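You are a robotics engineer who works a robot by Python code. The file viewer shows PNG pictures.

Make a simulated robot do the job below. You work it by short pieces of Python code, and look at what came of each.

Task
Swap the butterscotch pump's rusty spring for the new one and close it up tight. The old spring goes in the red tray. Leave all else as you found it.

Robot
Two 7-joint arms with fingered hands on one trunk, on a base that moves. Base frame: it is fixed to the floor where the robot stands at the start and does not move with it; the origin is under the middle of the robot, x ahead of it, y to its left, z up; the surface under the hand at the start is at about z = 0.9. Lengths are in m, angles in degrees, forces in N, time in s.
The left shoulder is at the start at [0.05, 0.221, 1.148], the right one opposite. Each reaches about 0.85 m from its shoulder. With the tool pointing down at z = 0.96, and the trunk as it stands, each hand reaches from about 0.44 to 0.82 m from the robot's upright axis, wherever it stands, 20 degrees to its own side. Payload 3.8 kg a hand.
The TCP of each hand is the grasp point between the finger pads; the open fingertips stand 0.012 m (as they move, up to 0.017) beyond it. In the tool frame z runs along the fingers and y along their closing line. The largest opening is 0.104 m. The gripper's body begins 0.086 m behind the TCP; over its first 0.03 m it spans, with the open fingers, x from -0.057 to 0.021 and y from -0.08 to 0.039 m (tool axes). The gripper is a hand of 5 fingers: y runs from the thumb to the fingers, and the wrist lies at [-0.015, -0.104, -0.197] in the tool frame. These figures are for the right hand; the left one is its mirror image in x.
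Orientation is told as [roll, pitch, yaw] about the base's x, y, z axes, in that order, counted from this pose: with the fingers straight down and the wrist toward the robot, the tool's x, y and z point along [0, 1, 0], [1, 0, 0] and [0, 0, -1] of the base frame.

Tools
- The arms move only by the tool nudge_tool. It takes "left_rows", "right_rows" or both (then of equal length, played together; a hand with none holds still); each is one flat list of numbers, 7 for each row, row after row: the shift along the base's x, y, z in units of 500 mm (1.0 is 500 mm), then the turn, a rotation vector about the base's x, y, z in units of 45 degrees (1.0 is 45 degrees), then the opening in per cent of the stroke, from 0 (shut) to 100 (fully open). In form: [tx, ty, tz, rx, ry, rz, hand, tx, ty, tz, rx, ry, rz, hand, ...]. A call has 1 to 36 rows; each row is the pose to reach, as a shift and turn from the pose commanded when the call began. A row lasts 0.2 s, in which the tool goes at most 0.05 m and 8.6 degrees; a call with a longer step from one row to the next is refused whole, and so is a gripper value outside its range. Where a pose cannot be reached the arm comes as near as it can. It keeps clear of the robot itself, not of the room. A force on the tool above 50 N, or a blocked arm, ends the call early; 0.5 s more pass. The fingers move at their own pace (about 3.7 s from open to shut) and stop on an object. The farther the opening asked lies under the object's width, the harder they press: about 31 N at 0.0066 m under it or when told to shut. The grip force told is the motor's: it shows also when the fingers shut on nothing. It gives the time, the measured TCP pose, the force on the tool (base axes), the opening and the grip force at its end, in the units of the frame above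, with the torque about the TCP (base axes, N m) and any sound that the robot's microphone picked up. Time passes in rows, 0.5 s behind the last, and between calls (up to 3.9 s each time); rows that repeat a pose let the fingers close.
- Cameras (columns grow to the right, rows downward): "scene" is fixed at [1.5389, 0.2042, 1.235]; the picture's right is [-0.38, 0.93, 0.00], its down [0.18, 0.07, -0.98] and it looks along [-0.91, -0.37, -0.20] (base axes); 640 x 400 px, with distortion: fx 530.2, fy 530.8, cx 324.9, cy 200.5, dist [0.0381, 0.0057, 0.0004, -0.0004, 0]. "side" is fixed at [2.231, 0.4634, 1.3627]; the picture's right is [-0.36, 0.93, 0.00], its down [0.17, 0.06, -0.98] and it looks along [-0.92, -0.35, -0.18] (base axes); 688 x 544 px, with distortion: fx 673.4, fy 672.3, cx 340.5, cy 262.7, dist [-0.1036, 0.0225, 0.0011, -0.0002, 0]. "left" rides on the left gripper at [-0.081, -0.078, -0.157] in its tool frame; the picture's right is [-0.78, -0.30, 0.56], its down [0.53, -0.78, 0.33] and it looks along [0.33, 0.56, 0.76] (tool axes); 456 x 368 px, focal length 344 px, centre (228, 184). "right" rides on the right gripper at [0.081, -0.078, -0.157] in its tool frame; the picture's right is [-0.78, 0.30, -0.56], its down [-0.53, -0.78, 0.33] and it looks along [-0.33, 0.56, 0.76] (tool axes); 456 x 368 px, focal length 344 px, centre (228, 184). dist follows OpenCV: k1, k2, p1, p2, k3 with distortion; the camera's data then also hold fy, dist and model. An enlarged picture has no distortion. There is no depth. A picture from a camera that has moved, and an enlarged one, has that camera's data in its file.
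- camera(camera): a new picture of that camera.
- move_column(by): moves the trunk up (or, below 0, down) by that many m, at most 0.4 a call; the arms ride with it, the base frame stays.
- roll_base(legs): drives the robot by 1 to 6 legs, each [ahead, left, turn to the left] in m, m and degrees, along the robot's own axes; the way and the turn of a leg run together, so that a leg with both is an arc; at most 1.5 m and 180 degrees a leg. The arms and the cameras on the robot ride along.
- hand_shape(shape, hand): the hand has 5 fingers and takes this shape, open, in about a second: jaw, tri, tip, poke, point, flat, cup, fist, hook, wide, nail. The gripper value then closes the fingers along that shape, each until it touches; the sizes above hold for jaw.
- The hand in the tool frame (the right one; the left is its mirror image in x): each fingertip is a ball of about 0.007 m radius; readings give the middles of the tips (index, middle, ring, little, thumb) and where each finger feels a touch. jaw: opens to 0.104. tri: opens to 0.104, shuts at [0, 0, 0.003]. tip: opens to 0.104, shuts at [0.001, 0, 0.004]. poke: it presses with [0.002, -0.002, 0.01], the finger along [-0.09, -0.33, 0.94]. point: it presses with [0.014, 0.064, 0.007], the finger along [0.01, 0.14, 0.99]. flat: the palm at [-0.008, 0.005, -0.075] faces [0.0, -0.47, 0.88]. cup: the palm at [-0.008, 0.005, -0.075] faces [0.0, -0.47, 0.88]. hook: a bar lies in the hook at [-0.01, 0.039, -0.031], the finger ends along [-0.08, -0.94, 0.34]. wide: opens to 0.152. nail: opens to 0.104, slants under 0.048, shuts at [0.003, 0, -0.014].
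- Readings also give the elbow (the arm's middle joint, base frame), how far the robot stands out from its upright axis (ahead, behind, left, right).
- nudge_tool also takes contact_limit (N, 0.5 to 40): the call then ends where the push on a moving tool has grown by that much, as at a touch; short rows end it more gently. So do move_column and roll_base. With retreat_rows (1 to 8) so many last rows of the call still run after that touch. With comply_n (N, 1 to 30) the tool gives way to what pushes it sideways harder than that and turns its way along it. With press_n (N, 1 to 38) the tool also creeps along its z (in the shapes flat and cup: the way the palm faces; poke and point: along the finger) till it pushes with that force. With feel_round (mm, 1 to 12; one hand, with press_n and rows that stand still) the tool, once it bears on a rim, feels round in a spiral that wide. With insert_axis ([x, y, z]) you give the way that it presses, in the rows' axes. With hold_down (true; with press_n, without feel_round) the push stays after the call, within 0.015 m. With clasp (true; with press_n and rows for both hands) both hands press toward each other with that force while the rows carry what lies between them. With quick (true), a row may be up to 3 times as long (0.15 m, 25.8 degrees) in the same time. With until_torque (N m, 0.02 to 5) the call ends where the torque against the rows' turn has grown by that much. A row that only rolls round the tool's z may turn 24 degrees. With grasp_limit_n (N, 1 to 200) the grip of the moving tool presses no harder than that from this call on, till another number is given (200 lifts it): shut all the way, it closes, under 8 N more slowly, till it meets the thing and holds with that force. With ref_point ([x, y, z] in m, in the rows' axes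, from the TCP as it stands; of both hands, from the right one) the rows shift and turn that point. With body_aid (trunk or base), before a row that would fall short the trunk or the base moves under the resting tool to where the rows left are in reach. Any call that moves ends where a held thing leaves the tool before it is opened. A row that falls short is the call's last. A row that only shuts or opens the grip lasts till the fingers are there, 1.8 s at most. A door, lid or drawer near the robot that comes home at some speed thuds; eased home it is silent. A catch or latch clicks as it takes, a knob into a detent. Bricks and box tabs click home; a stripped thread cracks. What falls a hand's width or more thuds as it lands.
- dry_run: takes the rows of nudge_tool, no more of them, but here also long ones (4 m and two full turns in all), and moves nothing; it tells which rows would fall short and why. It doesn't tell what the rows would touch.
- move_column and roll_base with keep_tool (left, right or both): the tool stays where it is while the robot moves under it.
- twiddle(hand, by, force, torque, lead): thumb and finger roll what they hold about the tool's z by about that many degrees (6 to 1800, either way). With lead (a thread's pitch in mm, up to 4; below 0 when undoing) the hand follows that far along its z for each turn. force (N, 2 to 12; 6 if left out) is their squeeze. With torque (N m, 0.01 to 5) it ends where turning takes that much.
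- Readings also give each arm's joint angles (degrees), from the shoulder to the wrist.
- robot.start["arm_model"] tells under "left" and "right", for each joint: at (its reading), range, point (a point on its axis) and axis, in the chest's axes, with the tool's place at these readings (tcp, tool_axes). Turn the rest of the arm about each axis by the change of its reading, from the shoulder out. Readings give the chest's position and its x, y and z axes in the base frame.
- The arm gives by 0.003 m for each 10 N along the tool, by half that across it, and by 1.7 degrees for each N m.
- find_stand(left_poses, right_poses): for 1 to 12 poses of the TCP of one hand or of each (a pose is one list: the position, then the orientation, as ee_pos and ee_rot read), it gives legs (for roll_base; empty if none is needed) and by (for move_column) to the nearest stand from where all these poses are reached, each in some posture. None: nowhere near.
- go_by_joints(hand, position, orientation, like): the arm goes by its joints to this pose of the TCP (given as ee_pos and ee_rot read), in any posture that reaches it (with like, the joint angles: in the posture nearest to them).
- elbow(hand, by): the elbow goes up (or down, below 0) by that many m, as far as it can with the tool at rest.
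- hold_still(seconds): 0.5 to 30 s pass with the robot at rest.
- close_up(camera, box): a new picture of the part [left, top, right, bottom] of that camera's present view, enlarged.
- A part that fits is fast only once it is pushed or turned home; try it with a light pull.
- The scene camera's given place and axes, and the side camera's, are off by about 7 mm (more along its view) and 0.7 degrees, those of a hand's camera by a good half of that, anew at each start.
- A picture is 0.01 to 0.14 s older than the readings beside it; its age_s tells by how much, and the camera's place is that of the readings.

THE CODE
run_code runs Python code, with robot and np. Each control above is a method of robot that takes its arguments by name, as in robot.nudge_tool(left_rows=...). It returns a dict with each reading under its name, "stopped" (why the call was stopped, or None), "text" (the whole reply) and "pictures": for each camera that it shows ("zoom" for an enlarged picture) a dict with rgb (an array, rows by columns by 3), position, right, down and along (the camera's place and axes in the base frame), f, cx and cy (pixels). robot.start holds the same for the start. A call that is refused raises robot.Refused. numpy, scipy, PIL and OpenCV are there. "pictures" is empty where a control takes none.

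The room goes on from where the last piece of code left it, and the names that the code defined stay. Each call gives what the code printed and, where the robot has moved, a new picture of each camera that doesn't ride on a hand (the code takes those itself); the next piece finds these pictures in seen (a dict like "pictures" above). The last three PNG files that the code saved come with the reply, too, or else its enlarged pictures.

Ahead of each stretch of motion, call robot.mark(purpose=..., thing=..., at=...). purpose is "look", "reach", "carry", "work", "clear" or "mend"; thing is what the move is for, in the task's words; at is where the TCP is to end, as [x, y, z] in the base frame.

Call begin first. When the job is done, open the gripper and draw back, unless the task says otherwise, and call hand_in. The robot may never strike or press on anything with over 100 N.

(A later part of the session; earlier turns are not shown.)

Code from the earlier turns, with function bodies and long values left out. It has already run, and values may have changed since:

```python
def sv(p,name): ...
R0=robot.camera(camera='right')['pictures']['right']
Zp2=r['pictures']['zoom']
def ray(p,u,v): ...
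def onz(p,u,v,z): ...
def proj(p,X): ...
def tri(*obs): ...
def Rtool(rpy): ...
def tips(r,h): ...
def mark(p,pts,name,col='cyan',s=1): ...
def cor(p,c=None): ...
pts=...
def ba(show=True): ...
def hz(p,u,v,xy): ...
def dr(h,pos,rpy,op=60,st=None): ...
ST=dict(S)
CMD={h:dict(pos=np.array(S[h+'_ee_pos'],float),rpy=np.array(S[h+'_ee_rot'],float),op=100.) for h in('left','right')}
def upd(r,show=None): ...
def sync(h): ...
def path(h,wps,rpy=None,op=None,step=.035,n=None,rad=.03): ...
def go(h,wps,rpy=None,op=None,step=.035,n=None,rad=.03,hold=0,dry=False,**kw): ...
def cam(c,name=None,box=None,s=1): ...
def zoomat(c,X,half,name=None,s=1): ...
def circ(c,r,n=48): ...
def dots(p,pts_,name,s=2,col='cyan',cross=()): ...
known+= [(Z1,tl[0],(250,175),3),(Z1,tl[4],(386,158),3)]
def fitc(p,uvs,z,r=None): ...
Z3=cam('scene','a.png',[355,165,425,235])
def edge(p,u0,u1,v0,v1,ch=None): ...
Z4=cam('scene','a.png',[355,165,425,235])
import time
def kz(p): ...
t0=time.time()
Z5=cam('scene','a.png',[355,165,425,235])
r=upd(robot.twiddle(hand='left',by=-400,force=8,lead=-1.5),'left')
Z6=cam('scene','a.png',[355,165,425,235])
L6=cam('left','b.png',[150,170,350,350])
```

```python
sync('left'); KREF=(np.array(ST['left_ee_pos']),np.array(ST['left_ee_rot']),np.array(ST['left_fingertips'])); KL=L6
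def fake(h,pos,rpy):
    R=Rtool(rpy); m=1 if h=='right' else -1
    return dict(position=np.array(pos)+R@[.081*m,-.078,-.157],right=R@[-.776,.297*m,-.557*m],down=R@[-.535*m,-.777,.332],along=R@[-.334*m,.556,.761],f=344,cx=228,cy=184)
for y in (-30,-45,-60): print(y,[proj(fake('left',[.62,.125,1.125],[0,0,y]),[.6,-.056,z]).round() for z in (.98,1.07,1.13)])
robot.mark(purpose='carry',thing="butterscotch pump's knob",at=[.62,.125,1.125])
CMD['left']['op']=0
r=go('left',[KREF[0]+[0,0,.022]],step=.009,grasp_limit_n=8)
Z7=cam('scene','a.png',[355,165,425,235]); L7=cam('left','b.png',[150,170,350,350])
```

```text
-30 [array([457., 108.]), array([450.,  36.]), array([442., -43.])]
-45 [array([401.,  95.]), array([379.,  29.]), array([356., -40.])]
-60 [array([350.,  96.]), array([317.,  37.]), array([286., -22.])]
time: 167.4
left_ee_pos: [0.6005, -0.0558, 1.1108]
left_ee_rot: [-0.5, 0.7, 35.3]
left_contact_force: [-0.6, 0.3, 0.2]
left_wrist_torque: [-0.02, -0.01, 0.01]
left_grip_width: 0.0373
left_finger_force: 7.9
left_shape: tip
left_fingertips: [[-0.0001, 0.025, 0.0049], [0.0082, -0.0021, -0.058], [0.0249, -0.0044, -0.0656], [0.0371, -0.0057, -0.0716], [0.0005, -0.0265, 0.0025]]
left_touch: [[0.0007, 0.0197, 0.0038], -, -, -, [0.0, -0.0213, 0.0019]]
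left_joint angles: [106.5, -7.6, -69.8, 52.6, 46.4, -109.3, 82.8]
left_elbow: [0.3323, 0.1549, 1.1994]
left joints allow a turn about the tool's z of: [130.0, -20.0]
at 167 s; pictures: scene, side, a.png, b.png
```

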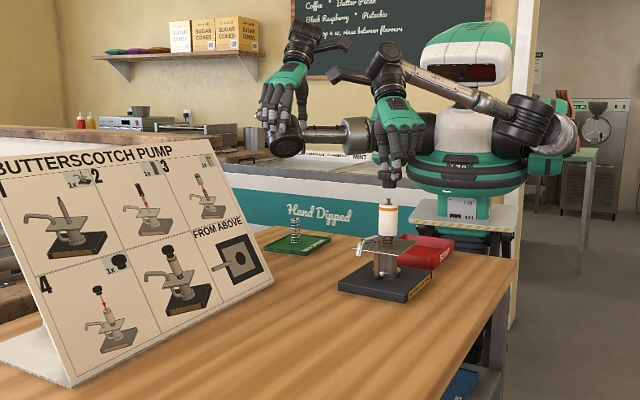

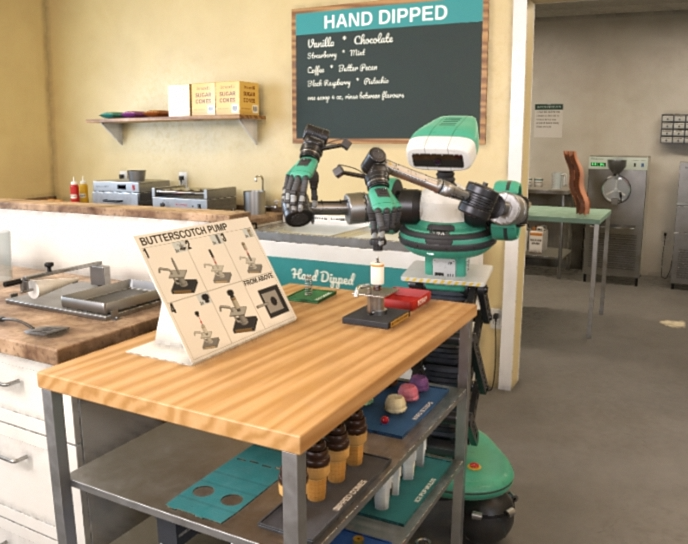

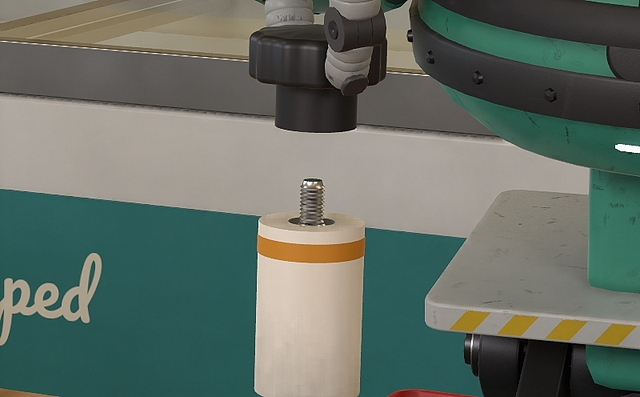

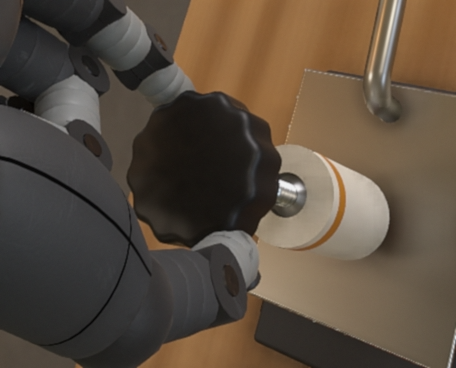

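```python
robot.mark(purpose='carry',thing="butterscotch pump's knob",at=[.63,.125,1.16])
r=go('left',[[.63,.125,1.16]],rpy=[0,0,-60])
L8=cam('left','a.png',s=2)
robot.mark(purpose='reach',thing="pump's white sleeve",at=[.6,-.056,1.04])
r=upd(robot.hand_shape(shape='tri',hand='right'),'right'); sync('right')
go('right',[[.6,-.054,1.10]],rpy=[0,0,10],op=62,dry=True)
```

```text
time: 171.3
left_ee_pos: [0.629, 0.125, 1.1602]
left_ee_rot: [-0.3, 0.2, -60.1]
left_contact_force: [-0.3, -0.2, -0.1]
left_wrist_torque: [-0.03, 0.02, -0.01]
left_grip_width: 0.0373
left_finger_force: 8.4
left_shape: tip
left_fingertips: [[-0.0001, 0.025, 0.0049], [0.0082, -0.0021, -0.058], [0.0249, -0.0044, -0.0656], [0.0371, -0.0057, -0.0716], [0.0005, -0.0265, 0.0025]]
left_touch: [[-0.0003, 0.0194, 0.0041], -, -, -, [0.0001, -0.021, 0.0013]]
left_joint angles: [101.9, 22.8, -50.6, 53.5, 86.6, -92.9, -28.8]
left_elbow: [0.3266, 0.3121, 1.1824]
left joints allow a turn about the tool's z of: [20.0, -140.0]
time: 172.2
right_ee_pos: [0.5136, -0.2918, 1.1832]
right_ee_rot: [0.0, 0.0, 0.0]
right_contact_force: [1.3, 0.3, -0.3]
right_wrist_torque: [0.01, 0.0, 0.01]
right_grip_width: 0.102
right_finger_force: 0.1
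right_shape: tri
right_fingertips: [[0.0092, 0.0585, 0.0033], [-0.0101, 0.0589, 0.0039], [-0.0255, -0.0066, -0.0519], [-0.0377, -0.0093, -0.0566], [-0.0001, -0.0596, 0.0022]]
right_joint angles: [89.9, 55.6, -37.3, 101.9, -111.4, 106.5, -148.1]
right_elbow: [0.2309, -0.4519, 1.1459]
every row is in reach
right fingertips at the last pose, as now bent (base frame): [[0.656, -0.036, 1.098], [0.66, -0.053, 1.097], [0.598, -0.081, 1.153], [0.598, -0.093, 1.158], [0.542, -0.065, 1.099]]
at 172 s; pictures: scene, side, a.png
```

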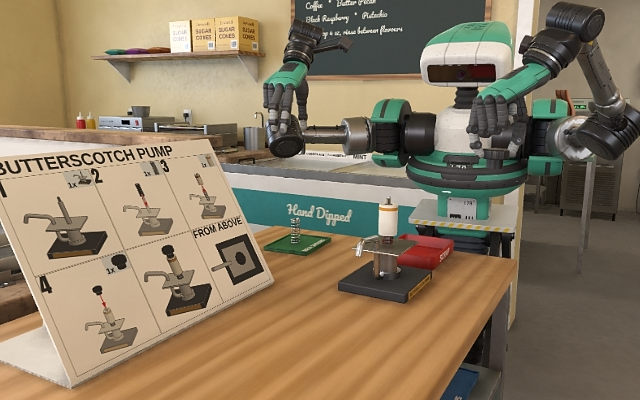

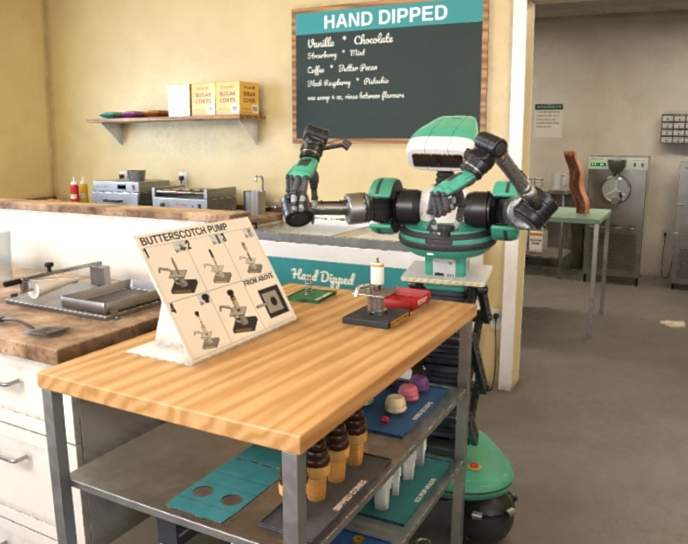

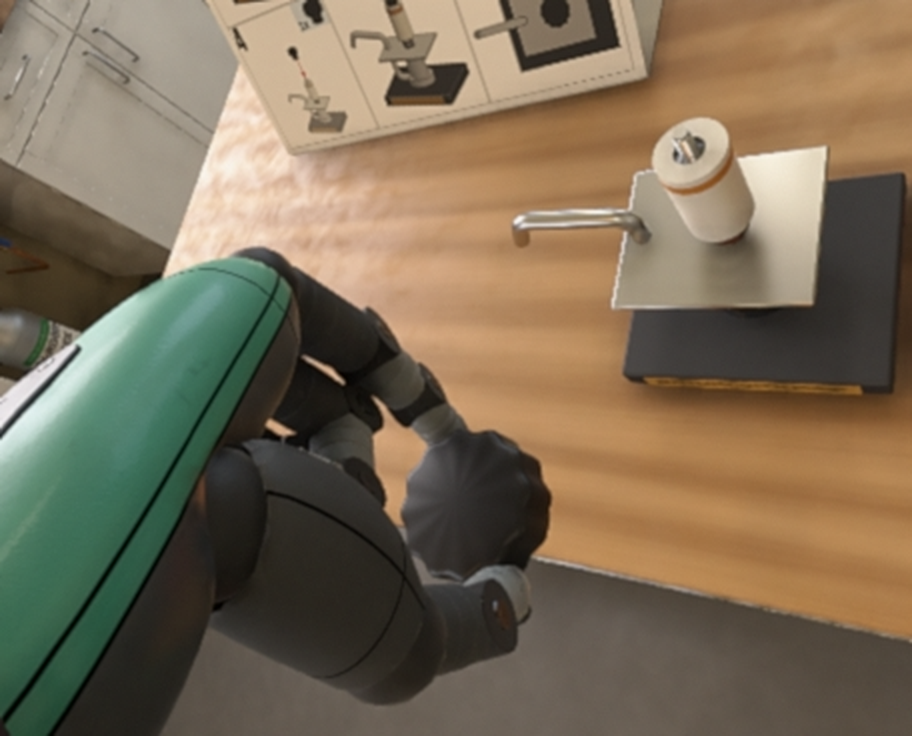

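```python
r=go('right',[[.59,-.075,1.115],[.600,-.0555,1.088]],op=54)
R1=cam('right','a.png',s=2)
L9=cam('left','b.png',[250,0,456,170],s=2)
Z8=cam('scene','c.png',[355,165,425,235])
print(tips(ST,'right'))
```

```text
time: 174.9
right_ee_pos: [0.6012, -0.0562, 1.089]
right_ee_rot: [-0.1, 0.1, 0.0]
right_contact_force: [0.3, -0.1, 0.8]
right_wrist_torque: [-0.02, 0.01, 0.01]
right_grip_width: 0.0554
right_finger_force: 0.0
right_shape: tri
right_fingertips: [[0.0088, 0.0359, 0.0041], [-0.0091, 0.0344, 0.0042], [-0.0247, -0.0067, -0.0543], [-0.0362, -0.0073, -0.0621], [-0.0003, -0.0356, 0.0024]]
right_joint angles: [95.7, 24.3, -63.3, 87.0, -125.9, 94.8, -127.4]
right_elbow: [0.3272, -0.318, 1.1465]
right joints allow a turn about the tool's z of: [90.0, -40.0]
[[ 0.6371 -0.0474  1.0848]
 [ 0.6356 -0.0653  1.0848]
 [ 0.5946 -0.0808  1.1434]
 [ 0.594  -0.0923  1.1512]
 [ 0.5656 -0.0565  1.0867]]
at 175 s; pictures: scene, side, a.png, b.png, c.png
```

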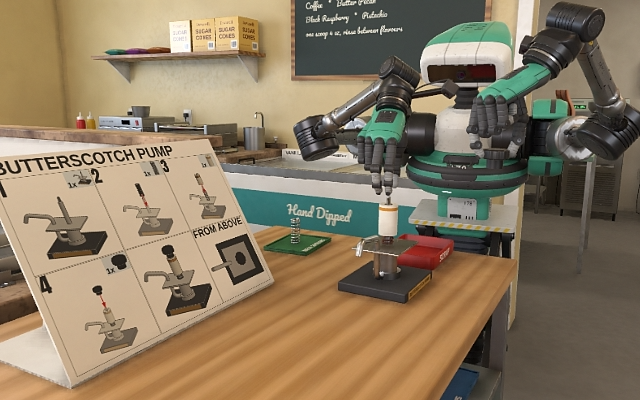

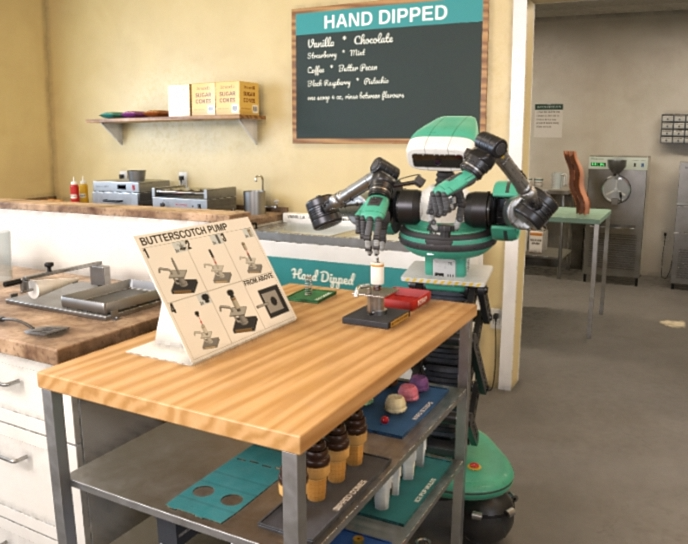

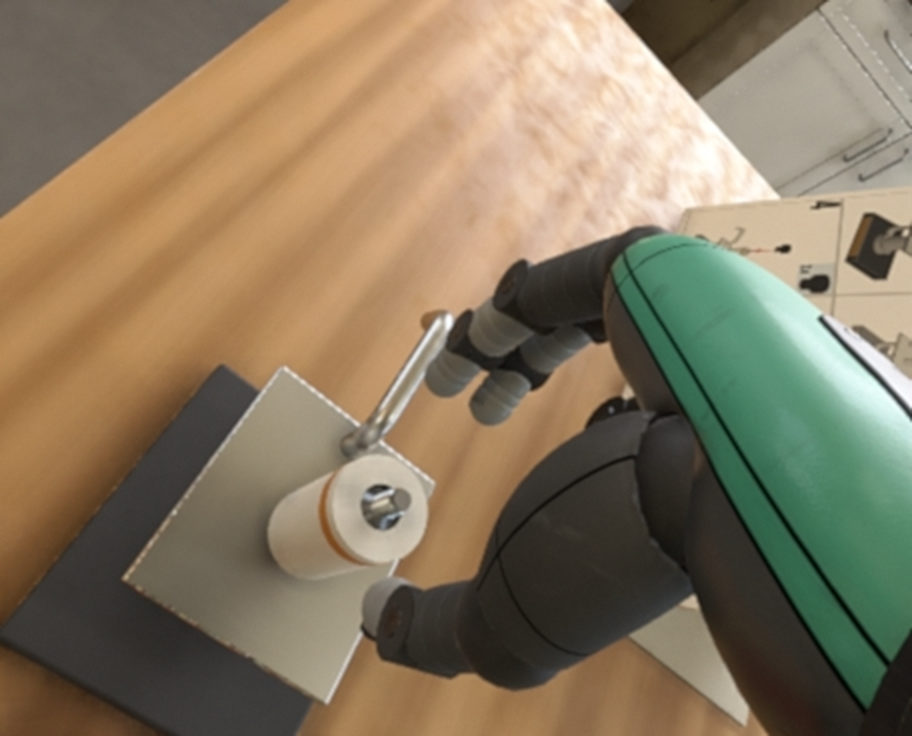

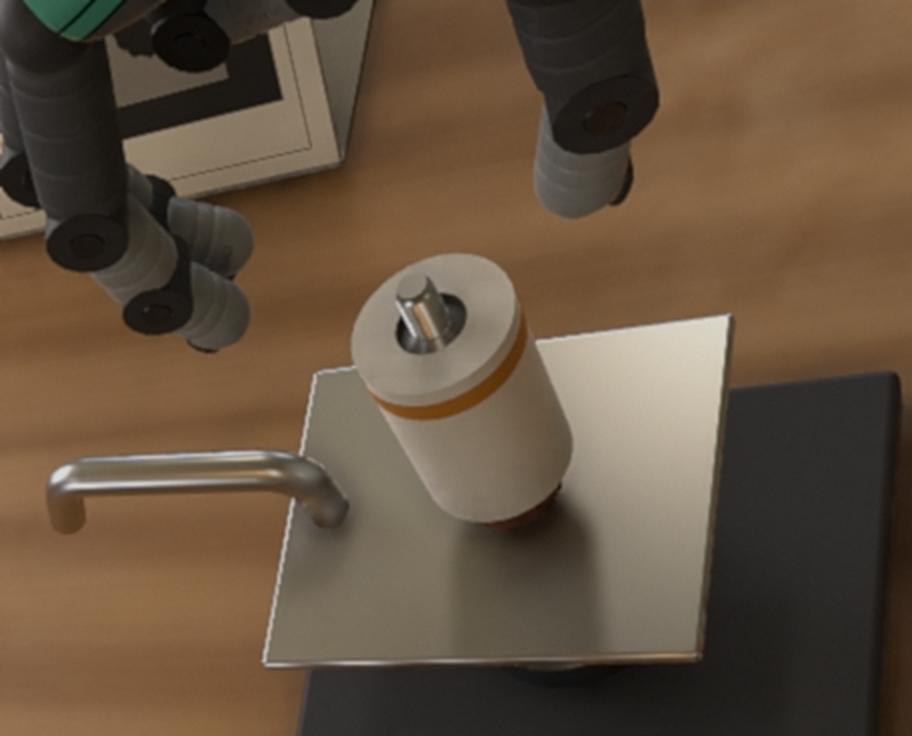

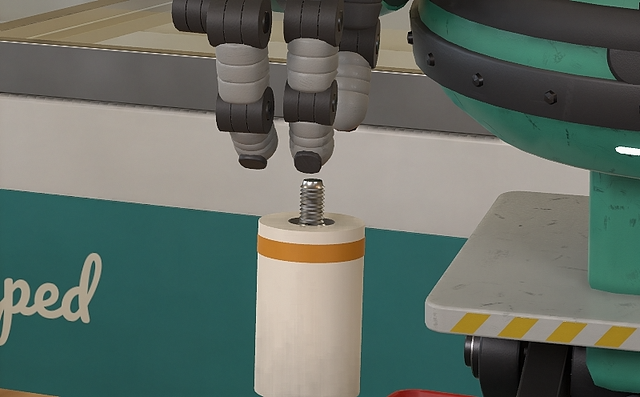

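```python
pts['pff']+=[(R1,283/2,366/2,1),(L9,264/2,662/2,2)]
pts['pbr']+=[(R1,123/2,579/2,1),(L9,702/2,655/2,2)]
pts['pbl']=[pts['pbl'][0],(R1,328/2,703/2,1),(L9,731/2,315/2,2)]
pts['pfl']+=[(R1,435/2,485/2,1),(L9,314/2,372/2,2)]
pts['stud']=[(R1,402/2,499/2,1),(L9,412/2,286/2,2),(Z8,312.5,181,1.5)]
pts['sltop']=[(R1,382/2,507/2,1),(L9,431/2,323/2,2),(Z8,311.5,221,1.5)]
tr=tips(ST,'right')
known+=[(L9,tr[0],(218/2,316/2),3),(L9,tr[1],(222/2,245/2),3),(L9,tr[4],(578/2,178/2),3),(Z8,tr[0],(310,153),3),(Z8,tr[1],(257,149),3),(Z8,tr[4],(345,112),3)]
P=ba()
dots(L9,[],'a.png',cross=list(tr)+[P['stud']])
dots(R1,[],'b.png',cross=list(tr)+[P['stud']])
```

```text
cost 26.006993206930773 174
scene [ 0.5887  0.0365 -0.3682] [-0.0015 -0.0107  0.0179]
side [-0.1144 -0.0289 -0.0514] [-0.0007 -0.0019  0.0013]
left [-0.0094 -0.1052 -0.1213] [-0.001  -0.0027 -0.0036]
right [0.0931 0.1045 0.2362] [ 0.0025  0.0006 -0.0027]
bf [0.681  0.0002 0.9192] [0.0008 0.0006 0.0007] [[0.0, 0.0], [0.0, -0.0], [0.0, -0.0]]
pff [ 0.6654 -0.0182  0.9809] [0.0006 0.0005 0.0006] [[-0.0, 0.0], [-0.0, 0.0], [-1.0, -1.0], [-0.0, 0.0], [0.0, -0.0]]
pfl [ 0.6557 -0.1062  0.9806] [0.0006 0.0005 0.0006] [[1.0, -0.0], [2.0, -0.0], [0.0, -0.0], [1.0, 0.0], [-0.0, -1.0], [1.0, 0.0]]
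bl [ 0.6674 -0.1269  0.9183] [0.0009 0.0007 0.0008] [[1.0, -0.0], [1.0, 0.0], [0.0, 0.0], [-0.0, 0.0]]
spout [ 0.724  -0.0703  0.9892] [0.0012 0.0007 0.0006] [[-1.0, -0.0], [-1.0, -0.0], [-0.0, 0.0]]
g1 [ 0.4947 -0.2673  0.9108] [0.0009 0.0008 0.0009] [[-1.0, 0.0], [-1.0, -0.0], [-2.0, -1.0]]
g2 [ 0.4917 -0.3758  0.9112] [0.0011 0.001  0.0011] [[0.0, 0.0], [0.0, 0.0]]
g4 [ 0.3265 -0.2751  0.9029] [0.0425 0.0166 0.0114] [[-0.0, -0.0], [0.0, 0.0]]
knobtop [ 0.597  -0.057   1.0846] [0.0262 0.0075 0.0045] [[-0.0, 1.0], [0.0, -1.0]]
pbr [ 0.5623 -0.0065  0.9805] [0.0006 0.0005 0.0006] [[0.0, 1.0], [0.0, -1.0], [-0.0, 0.0], [0.0, 1.0], [-2.0, -1.0]]
sprtop [ 0.4522 -0.3144  0.9727] [0.0316 0.0146 0.0076] [[-1.0, -1.0], [1.0, 2.0]]
sprbot [ 0.4218 -0.3292  0.9086] [0.0268 0.0124 0.0077] [[0.0, 0.0], [-0.0, -0.0]]
pbl [ 0.5531 -0.0953  0.9795] [0.0007 0.0008 0.0018] [[0.0, 0.0], [-0.0, 0.0], [-1.0, -0.0]]
sign [ 0.6803 -0.2505  0.9066] [0.0012 0.001  0.0014] [[0.0, 1.0], [0.0, -0.0], [-1.0, -1.0]]
stud [ 0.6013 -0.0556  1.0684] [0.0007 0.0005 0.0005] [[0.0, 0.0], [-0.0, -0.0], [0.0, 0.0]]
sltop [ 0.6013 -0.0556  1.0554] [0.0007 0.0005 0.0006] [[0.0, 0.0], [-0.0, -1.0], [0.0, 0.0]]
at 175 s; pictures: a.png, b.png
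```

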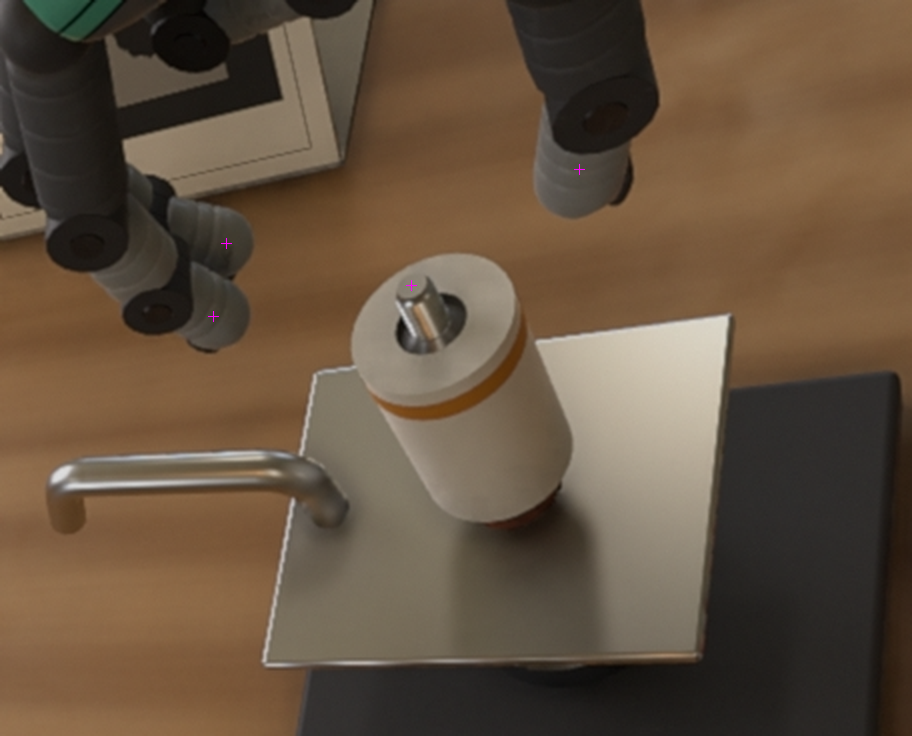

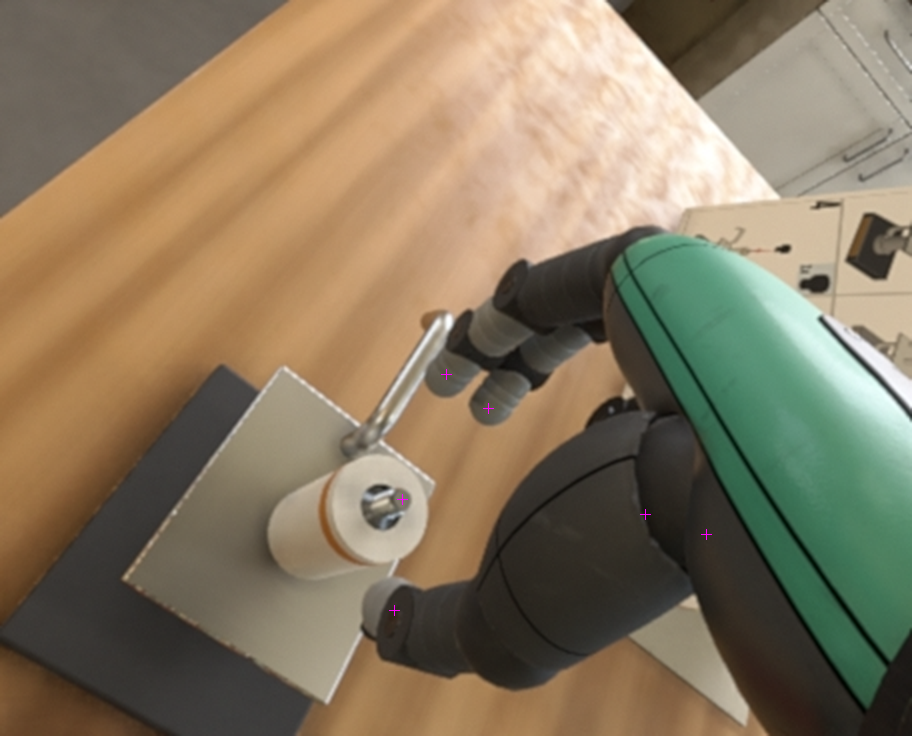

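```python
AX=np.array([.6013,-.0556])
robot.mark(purpose='reach',thing="pump's white sleeve",at=[.6,-.055,1.041])
r=go('right',[[.600,-.0552,1.041]],op=48,step=.018)
def grip(h,op,n=3,**kw):
    r=upd(robot.nudge_tool(**{h+'_rows':[0,0,0,0,0,0,op]*n},**kw),h); CMD[h]['op']=op; return r
r=grip('right',0,n=1,grasp_limit_n=8)
R2=cam('right','a.png',[110,170,310,350],s=2)
L10=cam('left','b.png',[250,0,456,170],s=2)
Z9=cam('scene','c.png',[355,180,425,250])
print(tips(ST,'right'))
```

```text
time: 176.3
right_ee_pos: [0.6012, -0.0563, 1.0412]
right_ee_rot: [0.0, 0.0, 0.0]
right_contact_force: [0.3, 0.0, -0.3]
right_wrist_torque: [-0.03, -0.01, -0.02]
right_grip_width: 0.0492
right_finger_force: 0.1
right_shape: tri
right_fingertips: [[0.009, 0.0317, 0.004], [-0.0085, 0.0312, 0.0035], [-0.0247, -0.0067, -0.0543], [-0.0362, -0.0073, -0.0621], [-0.0001, -0.033, 0.003]]
right_joint angles: [90.1, 26.1, -64.6, 90.6, -129.4, 91.6, -125.4]
right_elbow: [0.3216, -0.3247, 1.1205]
right joints allow a turn about the tool's z of: [90.0, -40.0]
time: 178.0
right_ee_pos: [0.6013, -0.0563, 1.0412]
right_ee_rot: [0.0, 0.1, 0.0]
right_contact_force: [1.3, -0.1, 0.6]
right_mean force: [0.44, 0.02, 0.12]
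right_wrist_torque: [0.01, 0.02, 0.0]
right_grip_width: 0.0299
right_finger_force: 6.2
right_shape: tri
right_fingertips: [[0.0095, 0.0215, 0.0035], [-0.0086, 0.0195, 0.0024], [-0.0251, -0.0073, -0.059], [-0.036, -0.0083, -0.0664], [-0.0009, -0.0227, 0.0027]]
right_touch: [[0.0076, 0.0158, 0.0044], [-0.007, 0.0146, 0.0029], -, -, [0.0009, -0.0184, 0.003]]
right_joint angles: [90.1, 26.1, -64.6, 90.5, -129.4, 91.7, -125.4]
right_elbow: [0.3216, -0.3247, 1.1205]
right joints allow a turn about the tool's z of: [90.0, -40.0]
[[ 0.6228 -0.0468  1.0377]
 [ 0.6208 -0.0649  1.0388]
 [ 0.5941 -0.0814  1.1002]
 [ 0.5931 -0.0923  1.1076]
 [ 0.5786 -0.0572  1.0385]]
at 178 s; pictures: scene, side, a.png, b.png, c.png
```

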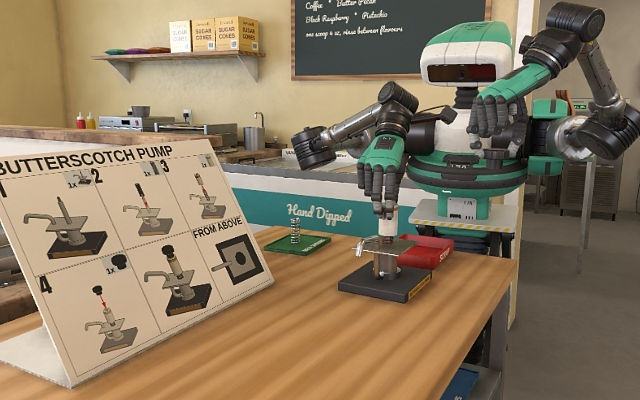

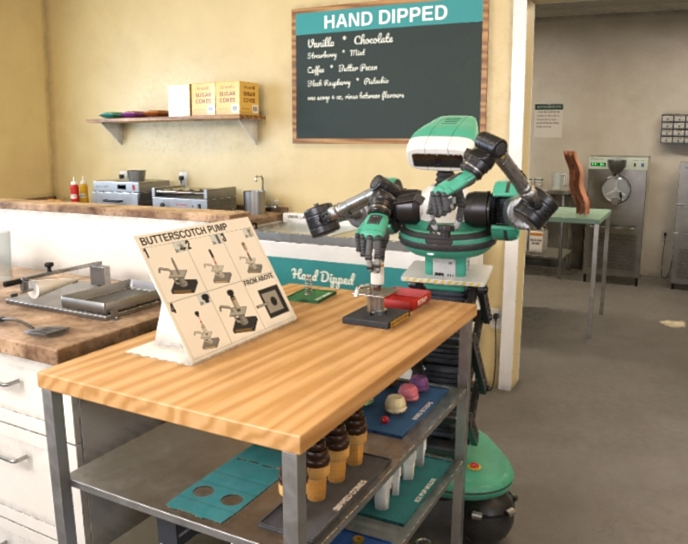

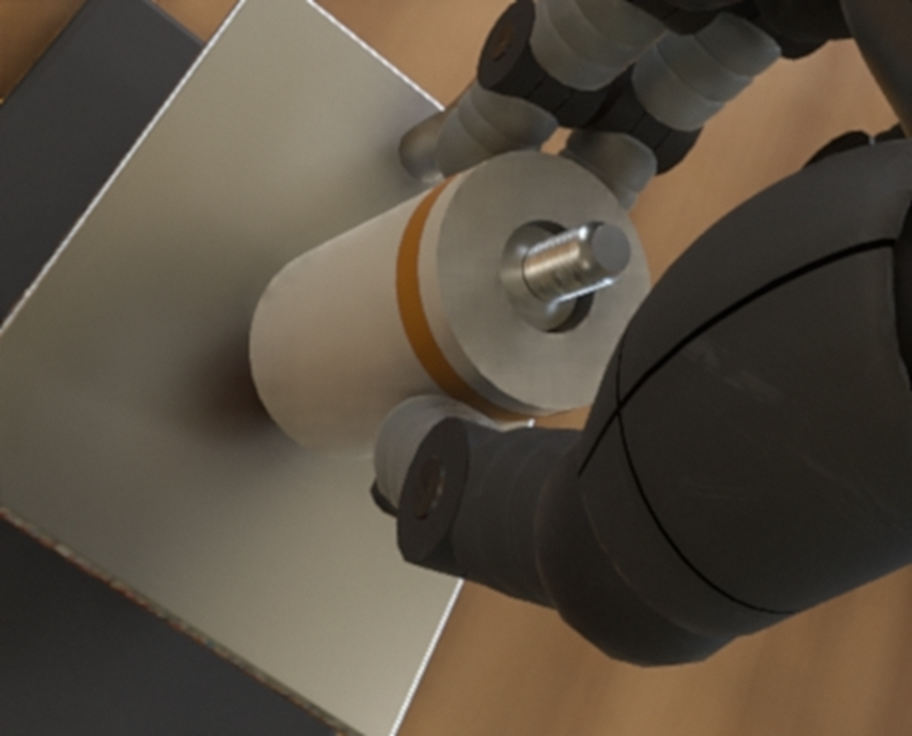

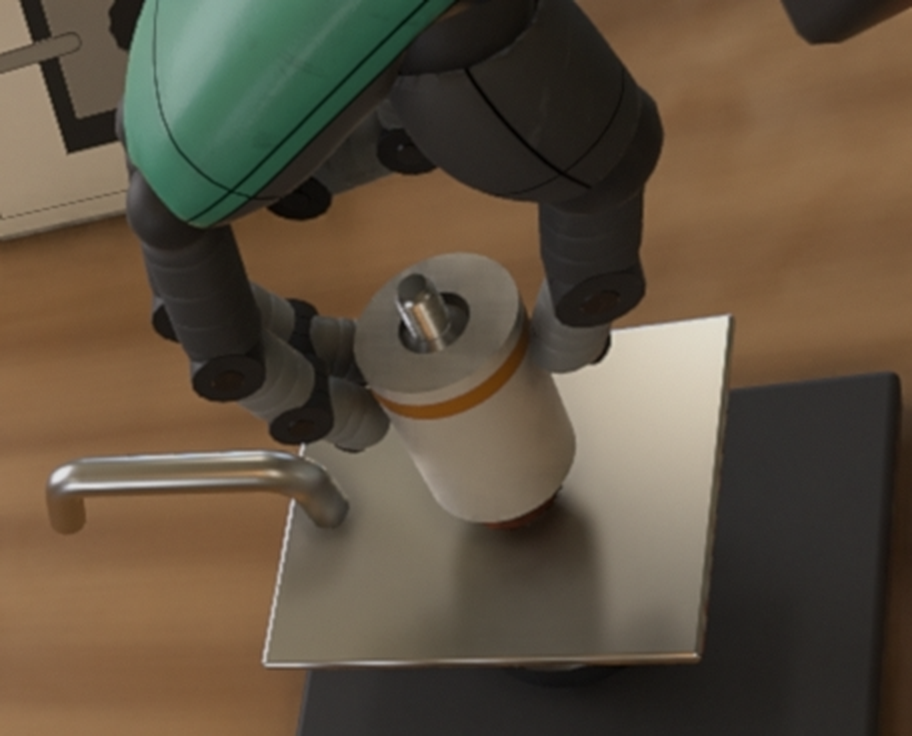

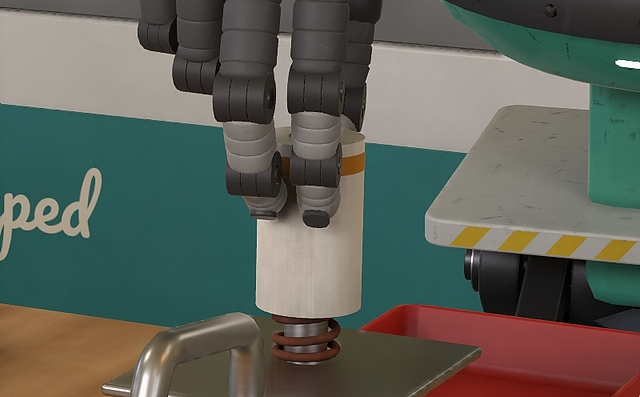

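```python
print('sign foot',onz(cor(R0),452/2,490/2,.902))
SL=np.array([.54,-.20])
robot.mark(purpose='carry',thing="pump's white sleeve",at=[*SL,.943])
r=go('right',[[.600,-.0552,1.128]],step=.016)
R3=cam('right','a.png',[110,170,310,350],s=2)
L11=cam('left','b.png',[250,0,456,170],s=2)
Z10=cam('scene','c.png',[345,150,435,255])
go('right',[[.54,-.2,1.128],[.54,-.2,.943]],dry=True)
```

```text
sign foot [ 0.6577 -0.442   0.902 ]
time: 180.3
right_ee_pos: [0.5998, -0.0552, 1.1283]
right_ee_rot: [0.0, 0.1, 0.0]
right_contact_force: [1.3, 0.3, 0.5]
right_wrist_torque: [0.0, 0.0, 0.0]
right_grip_width: 0.0295
right_finger_force: 5.4
right_shape: tri
right_fingertips: [[0.0095, 0.0215, 0.0035], [-0.0086, 0.0195, 0.0024], [-0.0246, -0.0044, -0.0656], [-0.0368, -0.0049, -0.0702], [-0.0009, -0.0227, 0.0027]]
right_touch: [[0.0081, 0.0162, 0.0045], [-0.0065, 0.0152, 0.0028], -, -, [0.0013, -0.0183, 0.0028]]
right_joint angles: [99.5, 22.4, -61.6, 83.6, -124.1, 97.6, -129.5]
right_elbow: [0.3271, -0.3106, 1.1677]
right joints allow a turn about the tool's z of: [80.0, -40.0]
every row is in reach
right fingertips at the last pose, as now bent (base frame): [[0.561, -0.192, 0.94], [0.56, -0.21, 0.941], [0.535, -0.226, 1.009], [0.534, -0.238, 1.014], [0.517, -0.201, 0.941]]
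at 180 s; pictures: scene, side, a.png, b.png, c.png
```

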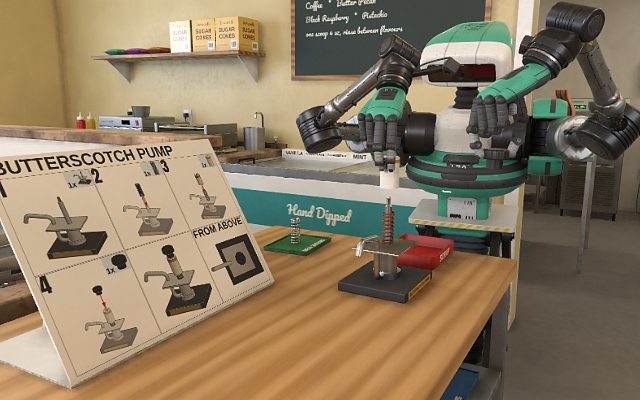

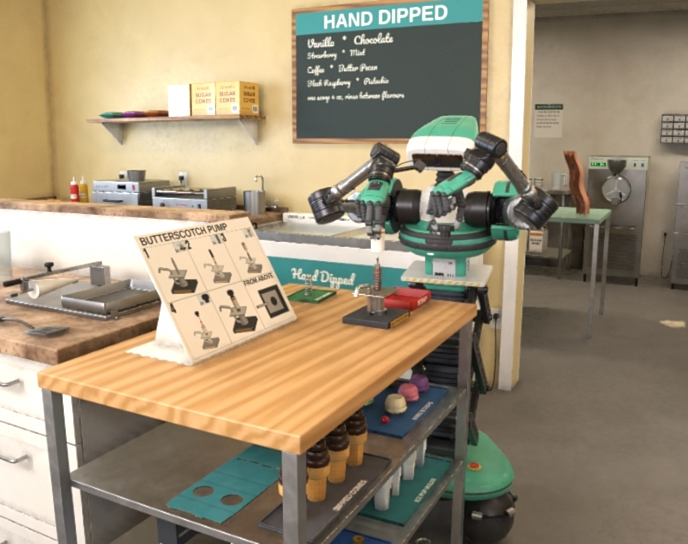

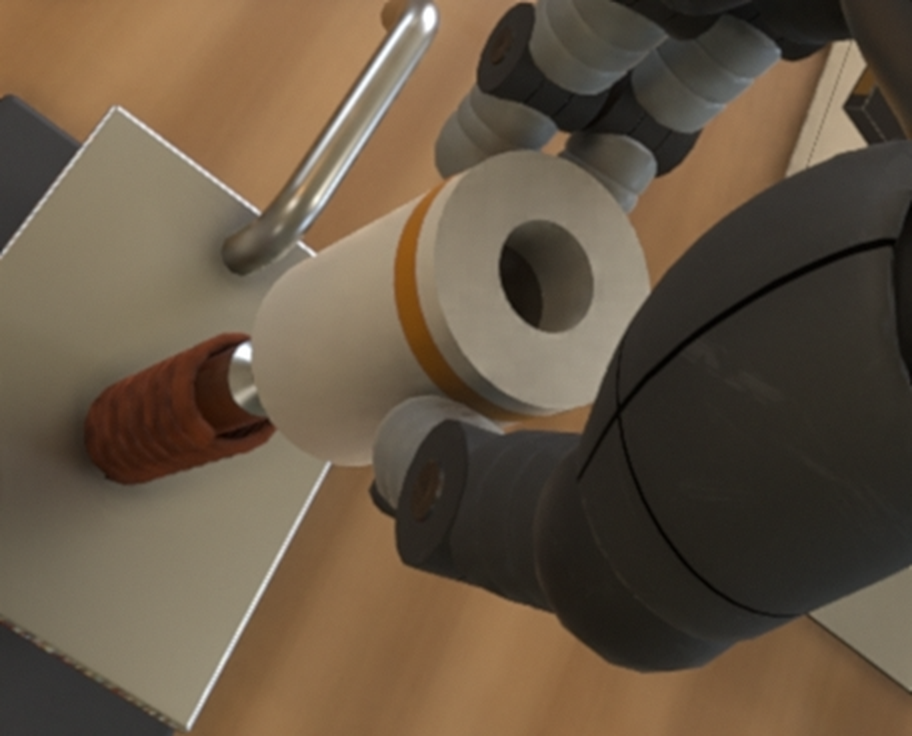

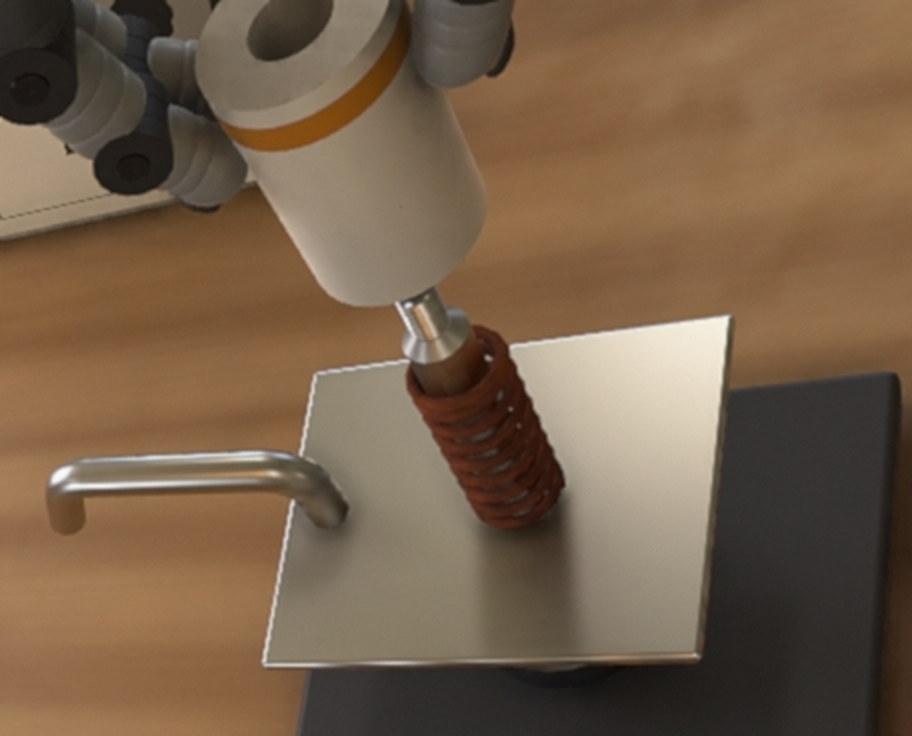

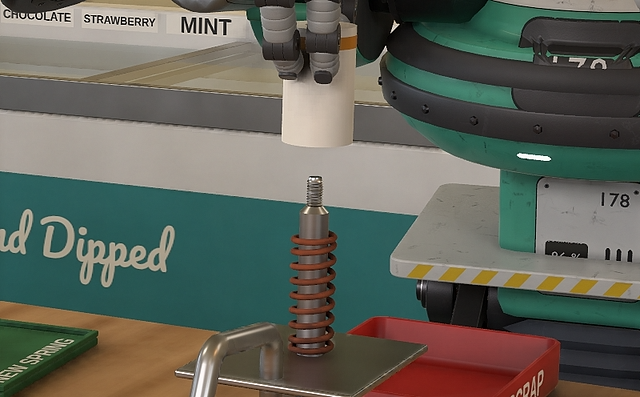

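```python
r=go('right',[[.54,-.2,1.12],[.54,-.2,.951]],rad=.08)
r=go('right',[[.54,-.2,.939]],n=5,contact_limit=2.5)
R4=cam('right','a.png',[110,170,310,350],s=2)
Z11=zoomat('scene',[.54,-.2,.93],35,'b.png')
```

```text
time: 183.5
right_ee_pos: [0.5404, -0.201, 0.9518]
right_ee_rot: [0.0, 0.1, 0.0]
right_contact_force: [-0.3, 0.2, 0.1]
right_wrist_torque: [-0.03, -0.01, -0.01]
right_grip_width: 0.0278
right_finger_force: 5.8
right_shape: tri
right_fingertips: [[0.0091, 0.0197, 0.0039], [-0.0091, 0.0203, 0.0037], [-0.0249, -0.0041, -0.0648], [-0.0368, -0.0049, -0.0702], [-0.0005, -0.0243, 0.0027]]
right_touch: [[0.0077, 0.0151, 0.0047], [-0.0062, 0.0157, 0.0031], -, -, [0.0006, -0.0173, 0.0039]]
right_joint angles: [72.9, 57.5, -60.4, 114.8, -128.2, 79.6, -127.7]
right_elbow: [0.2179, -0.4547, 1.0791]
right joints allow a turn about the tool's z of: [320.0, -30.0]
time: 185.2
right_ee_pos: [0.5402, -0.2004, 0.9433]
right_ee_rot: [0.0, 0.1, 0.0]
right_contact_force: [0.2, 0.1, -0.2]
right_wrist_torque: [0.0, 0.01, 0.01]
right_grip_width: 0.0295
right_finger_force: 6.7
right_shape: tri
right_fingertips: [[0.0091, 0.0197, 0.0039], [-0.0092, 0.0203, 0.003], [-0.0247, -0.005, -0.0643], [-0.0368, -0.0049, -0.0702], [0.0008, -0.0244, 0.0027]]
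right_touch: [[0.0083, 0.0147, 0.0044], [-0.0066, 0.0139, 0.0027], -, -, [0.0024, -0.0174, 0.0034]]
right_joint angles: [72.0, 57.8, -60.8, 114.9, -129.0, 78.6, -127.4]
right_elbow: [0.2177, -0.456, 1.0806]
right joints allow a turn about the tool's z of: [320.0, -30.0]
stopped in row 5 (right hand): the force on the tool changed by as much as was asked; the commanded pose now lies on the row's line, as far along as the tool got
at 185 s; pictures: scene, side, a.png, b.png
```

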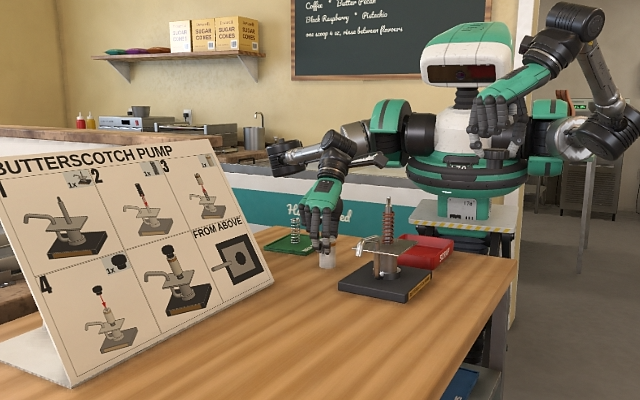

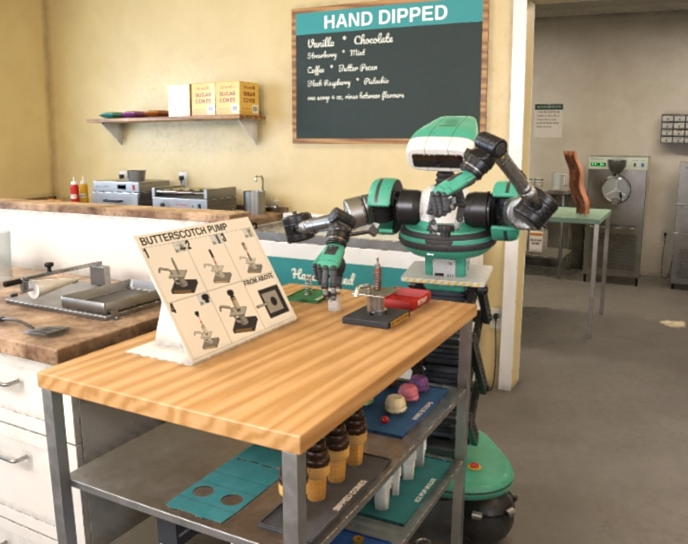

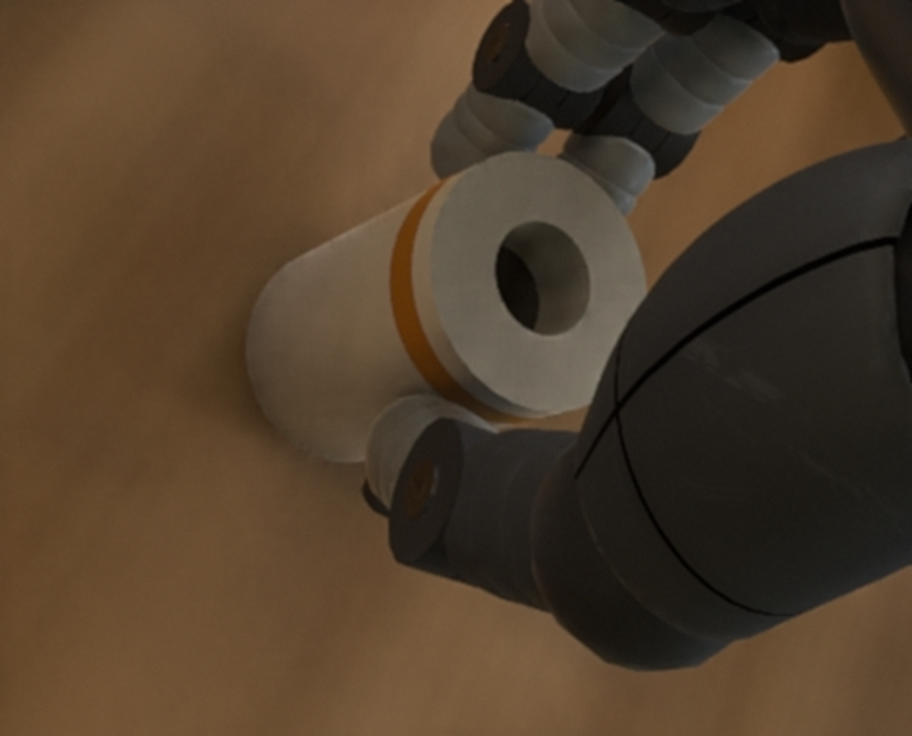

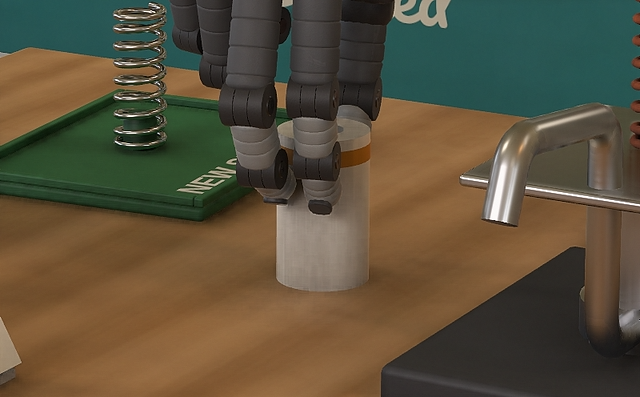

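```python
print('spring top',hz(cor(Z10),314,236,AX),'spout top',hz(cor(Zp2),258,274,[.655,-.061]))
SLP=np.array(ST['right_ee_pos'])
robot.mark(purpose='clear',thing="pump's white sleeve",at=[.54,-.2,1.0])
r=grip('right',44,n=1)
robot.mark(purpose='reach',thing="rusty spring",at=[.601,-.0556,1.03])
r=go('right',[[.5402,-.2004,1.03],[.575,-.12,1.10],[.6005,-.0553,1.10],[.6005,-.0553,1.03]],op=42,rad=.03,step=.03)
R5=cam('right','a.png',[110,170,310,350],s=2)
L12=cam('left','b.png',[250,0,456,170],s=2)
Z12=cam('scene','c.png',[355,180,425,250])
```

```text
spring top [ 0.6013 -0.0554  1.0398] spout top [ 0.6557 -0.0634  1.0091]
time: 186.7
right_ee_pos: [0.5401, -0.2004, 0.9433]
right_ee_rot: [0.0, 0.1, 0.0]
right_contact_force: [-0.4, 0.3, 0.5]
right_mean force: [-0.08, 0.05, -0.11]
right_wrist_torque: [0.0, 0.0, 0.01]
right_grip_width: 0.0456
right_finger_force: 0.1
right_shape: tri
right_fingertips: [[0.0078, 0.0294, 0.0036], [-0.009, 0.0291, 0.0026], [-0.0255, -0.0068, -0.0581], [-0.0369, -0.0078, -0.0635], [0.0001, -0.0309, 0.0038]]
right_joint angles: [72.0, 57.7, -60.8, 114.9, -129.0, 78.6, -127.4]
right_elbow: [0.2177, -0.456, 1.0806]
right joints allow a turn about the tool's z of: [320.0, -30.0]
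time: 190.1
right_ee_pos: [0.5997, -0.0554, 1.0295]
right_ee_rot: [0.0, 0.1, 0.0]
right_contact_force: [0.1, -0.4, -1.2]
right_wrist_torque: [0.0, 0.01, 0.01]
right_grip_width: 0.0443
right_finger_force: 0.0
right_shape: tri
right_fingertips: [[0.007, 0.0301, 0.0042], [-0.009, 0.0291, 0.0026], [-0.0248, -0.0065, -0.0558], [-0.0373, -0.008, -0.0628], [0.0003, -0.0303, 0.0032]]
right_joint angles: [89.1, 26.4, -65.1, 91.1, -130.1, 90.9, -124.8]
right_elbow: [0.3211, -0.3267, 1.1135]
right joints allow a turn about the tool's z of: [100.0, -40.0]
at 190 s; pictures: scene, side, a.png, b.png, c.png
```

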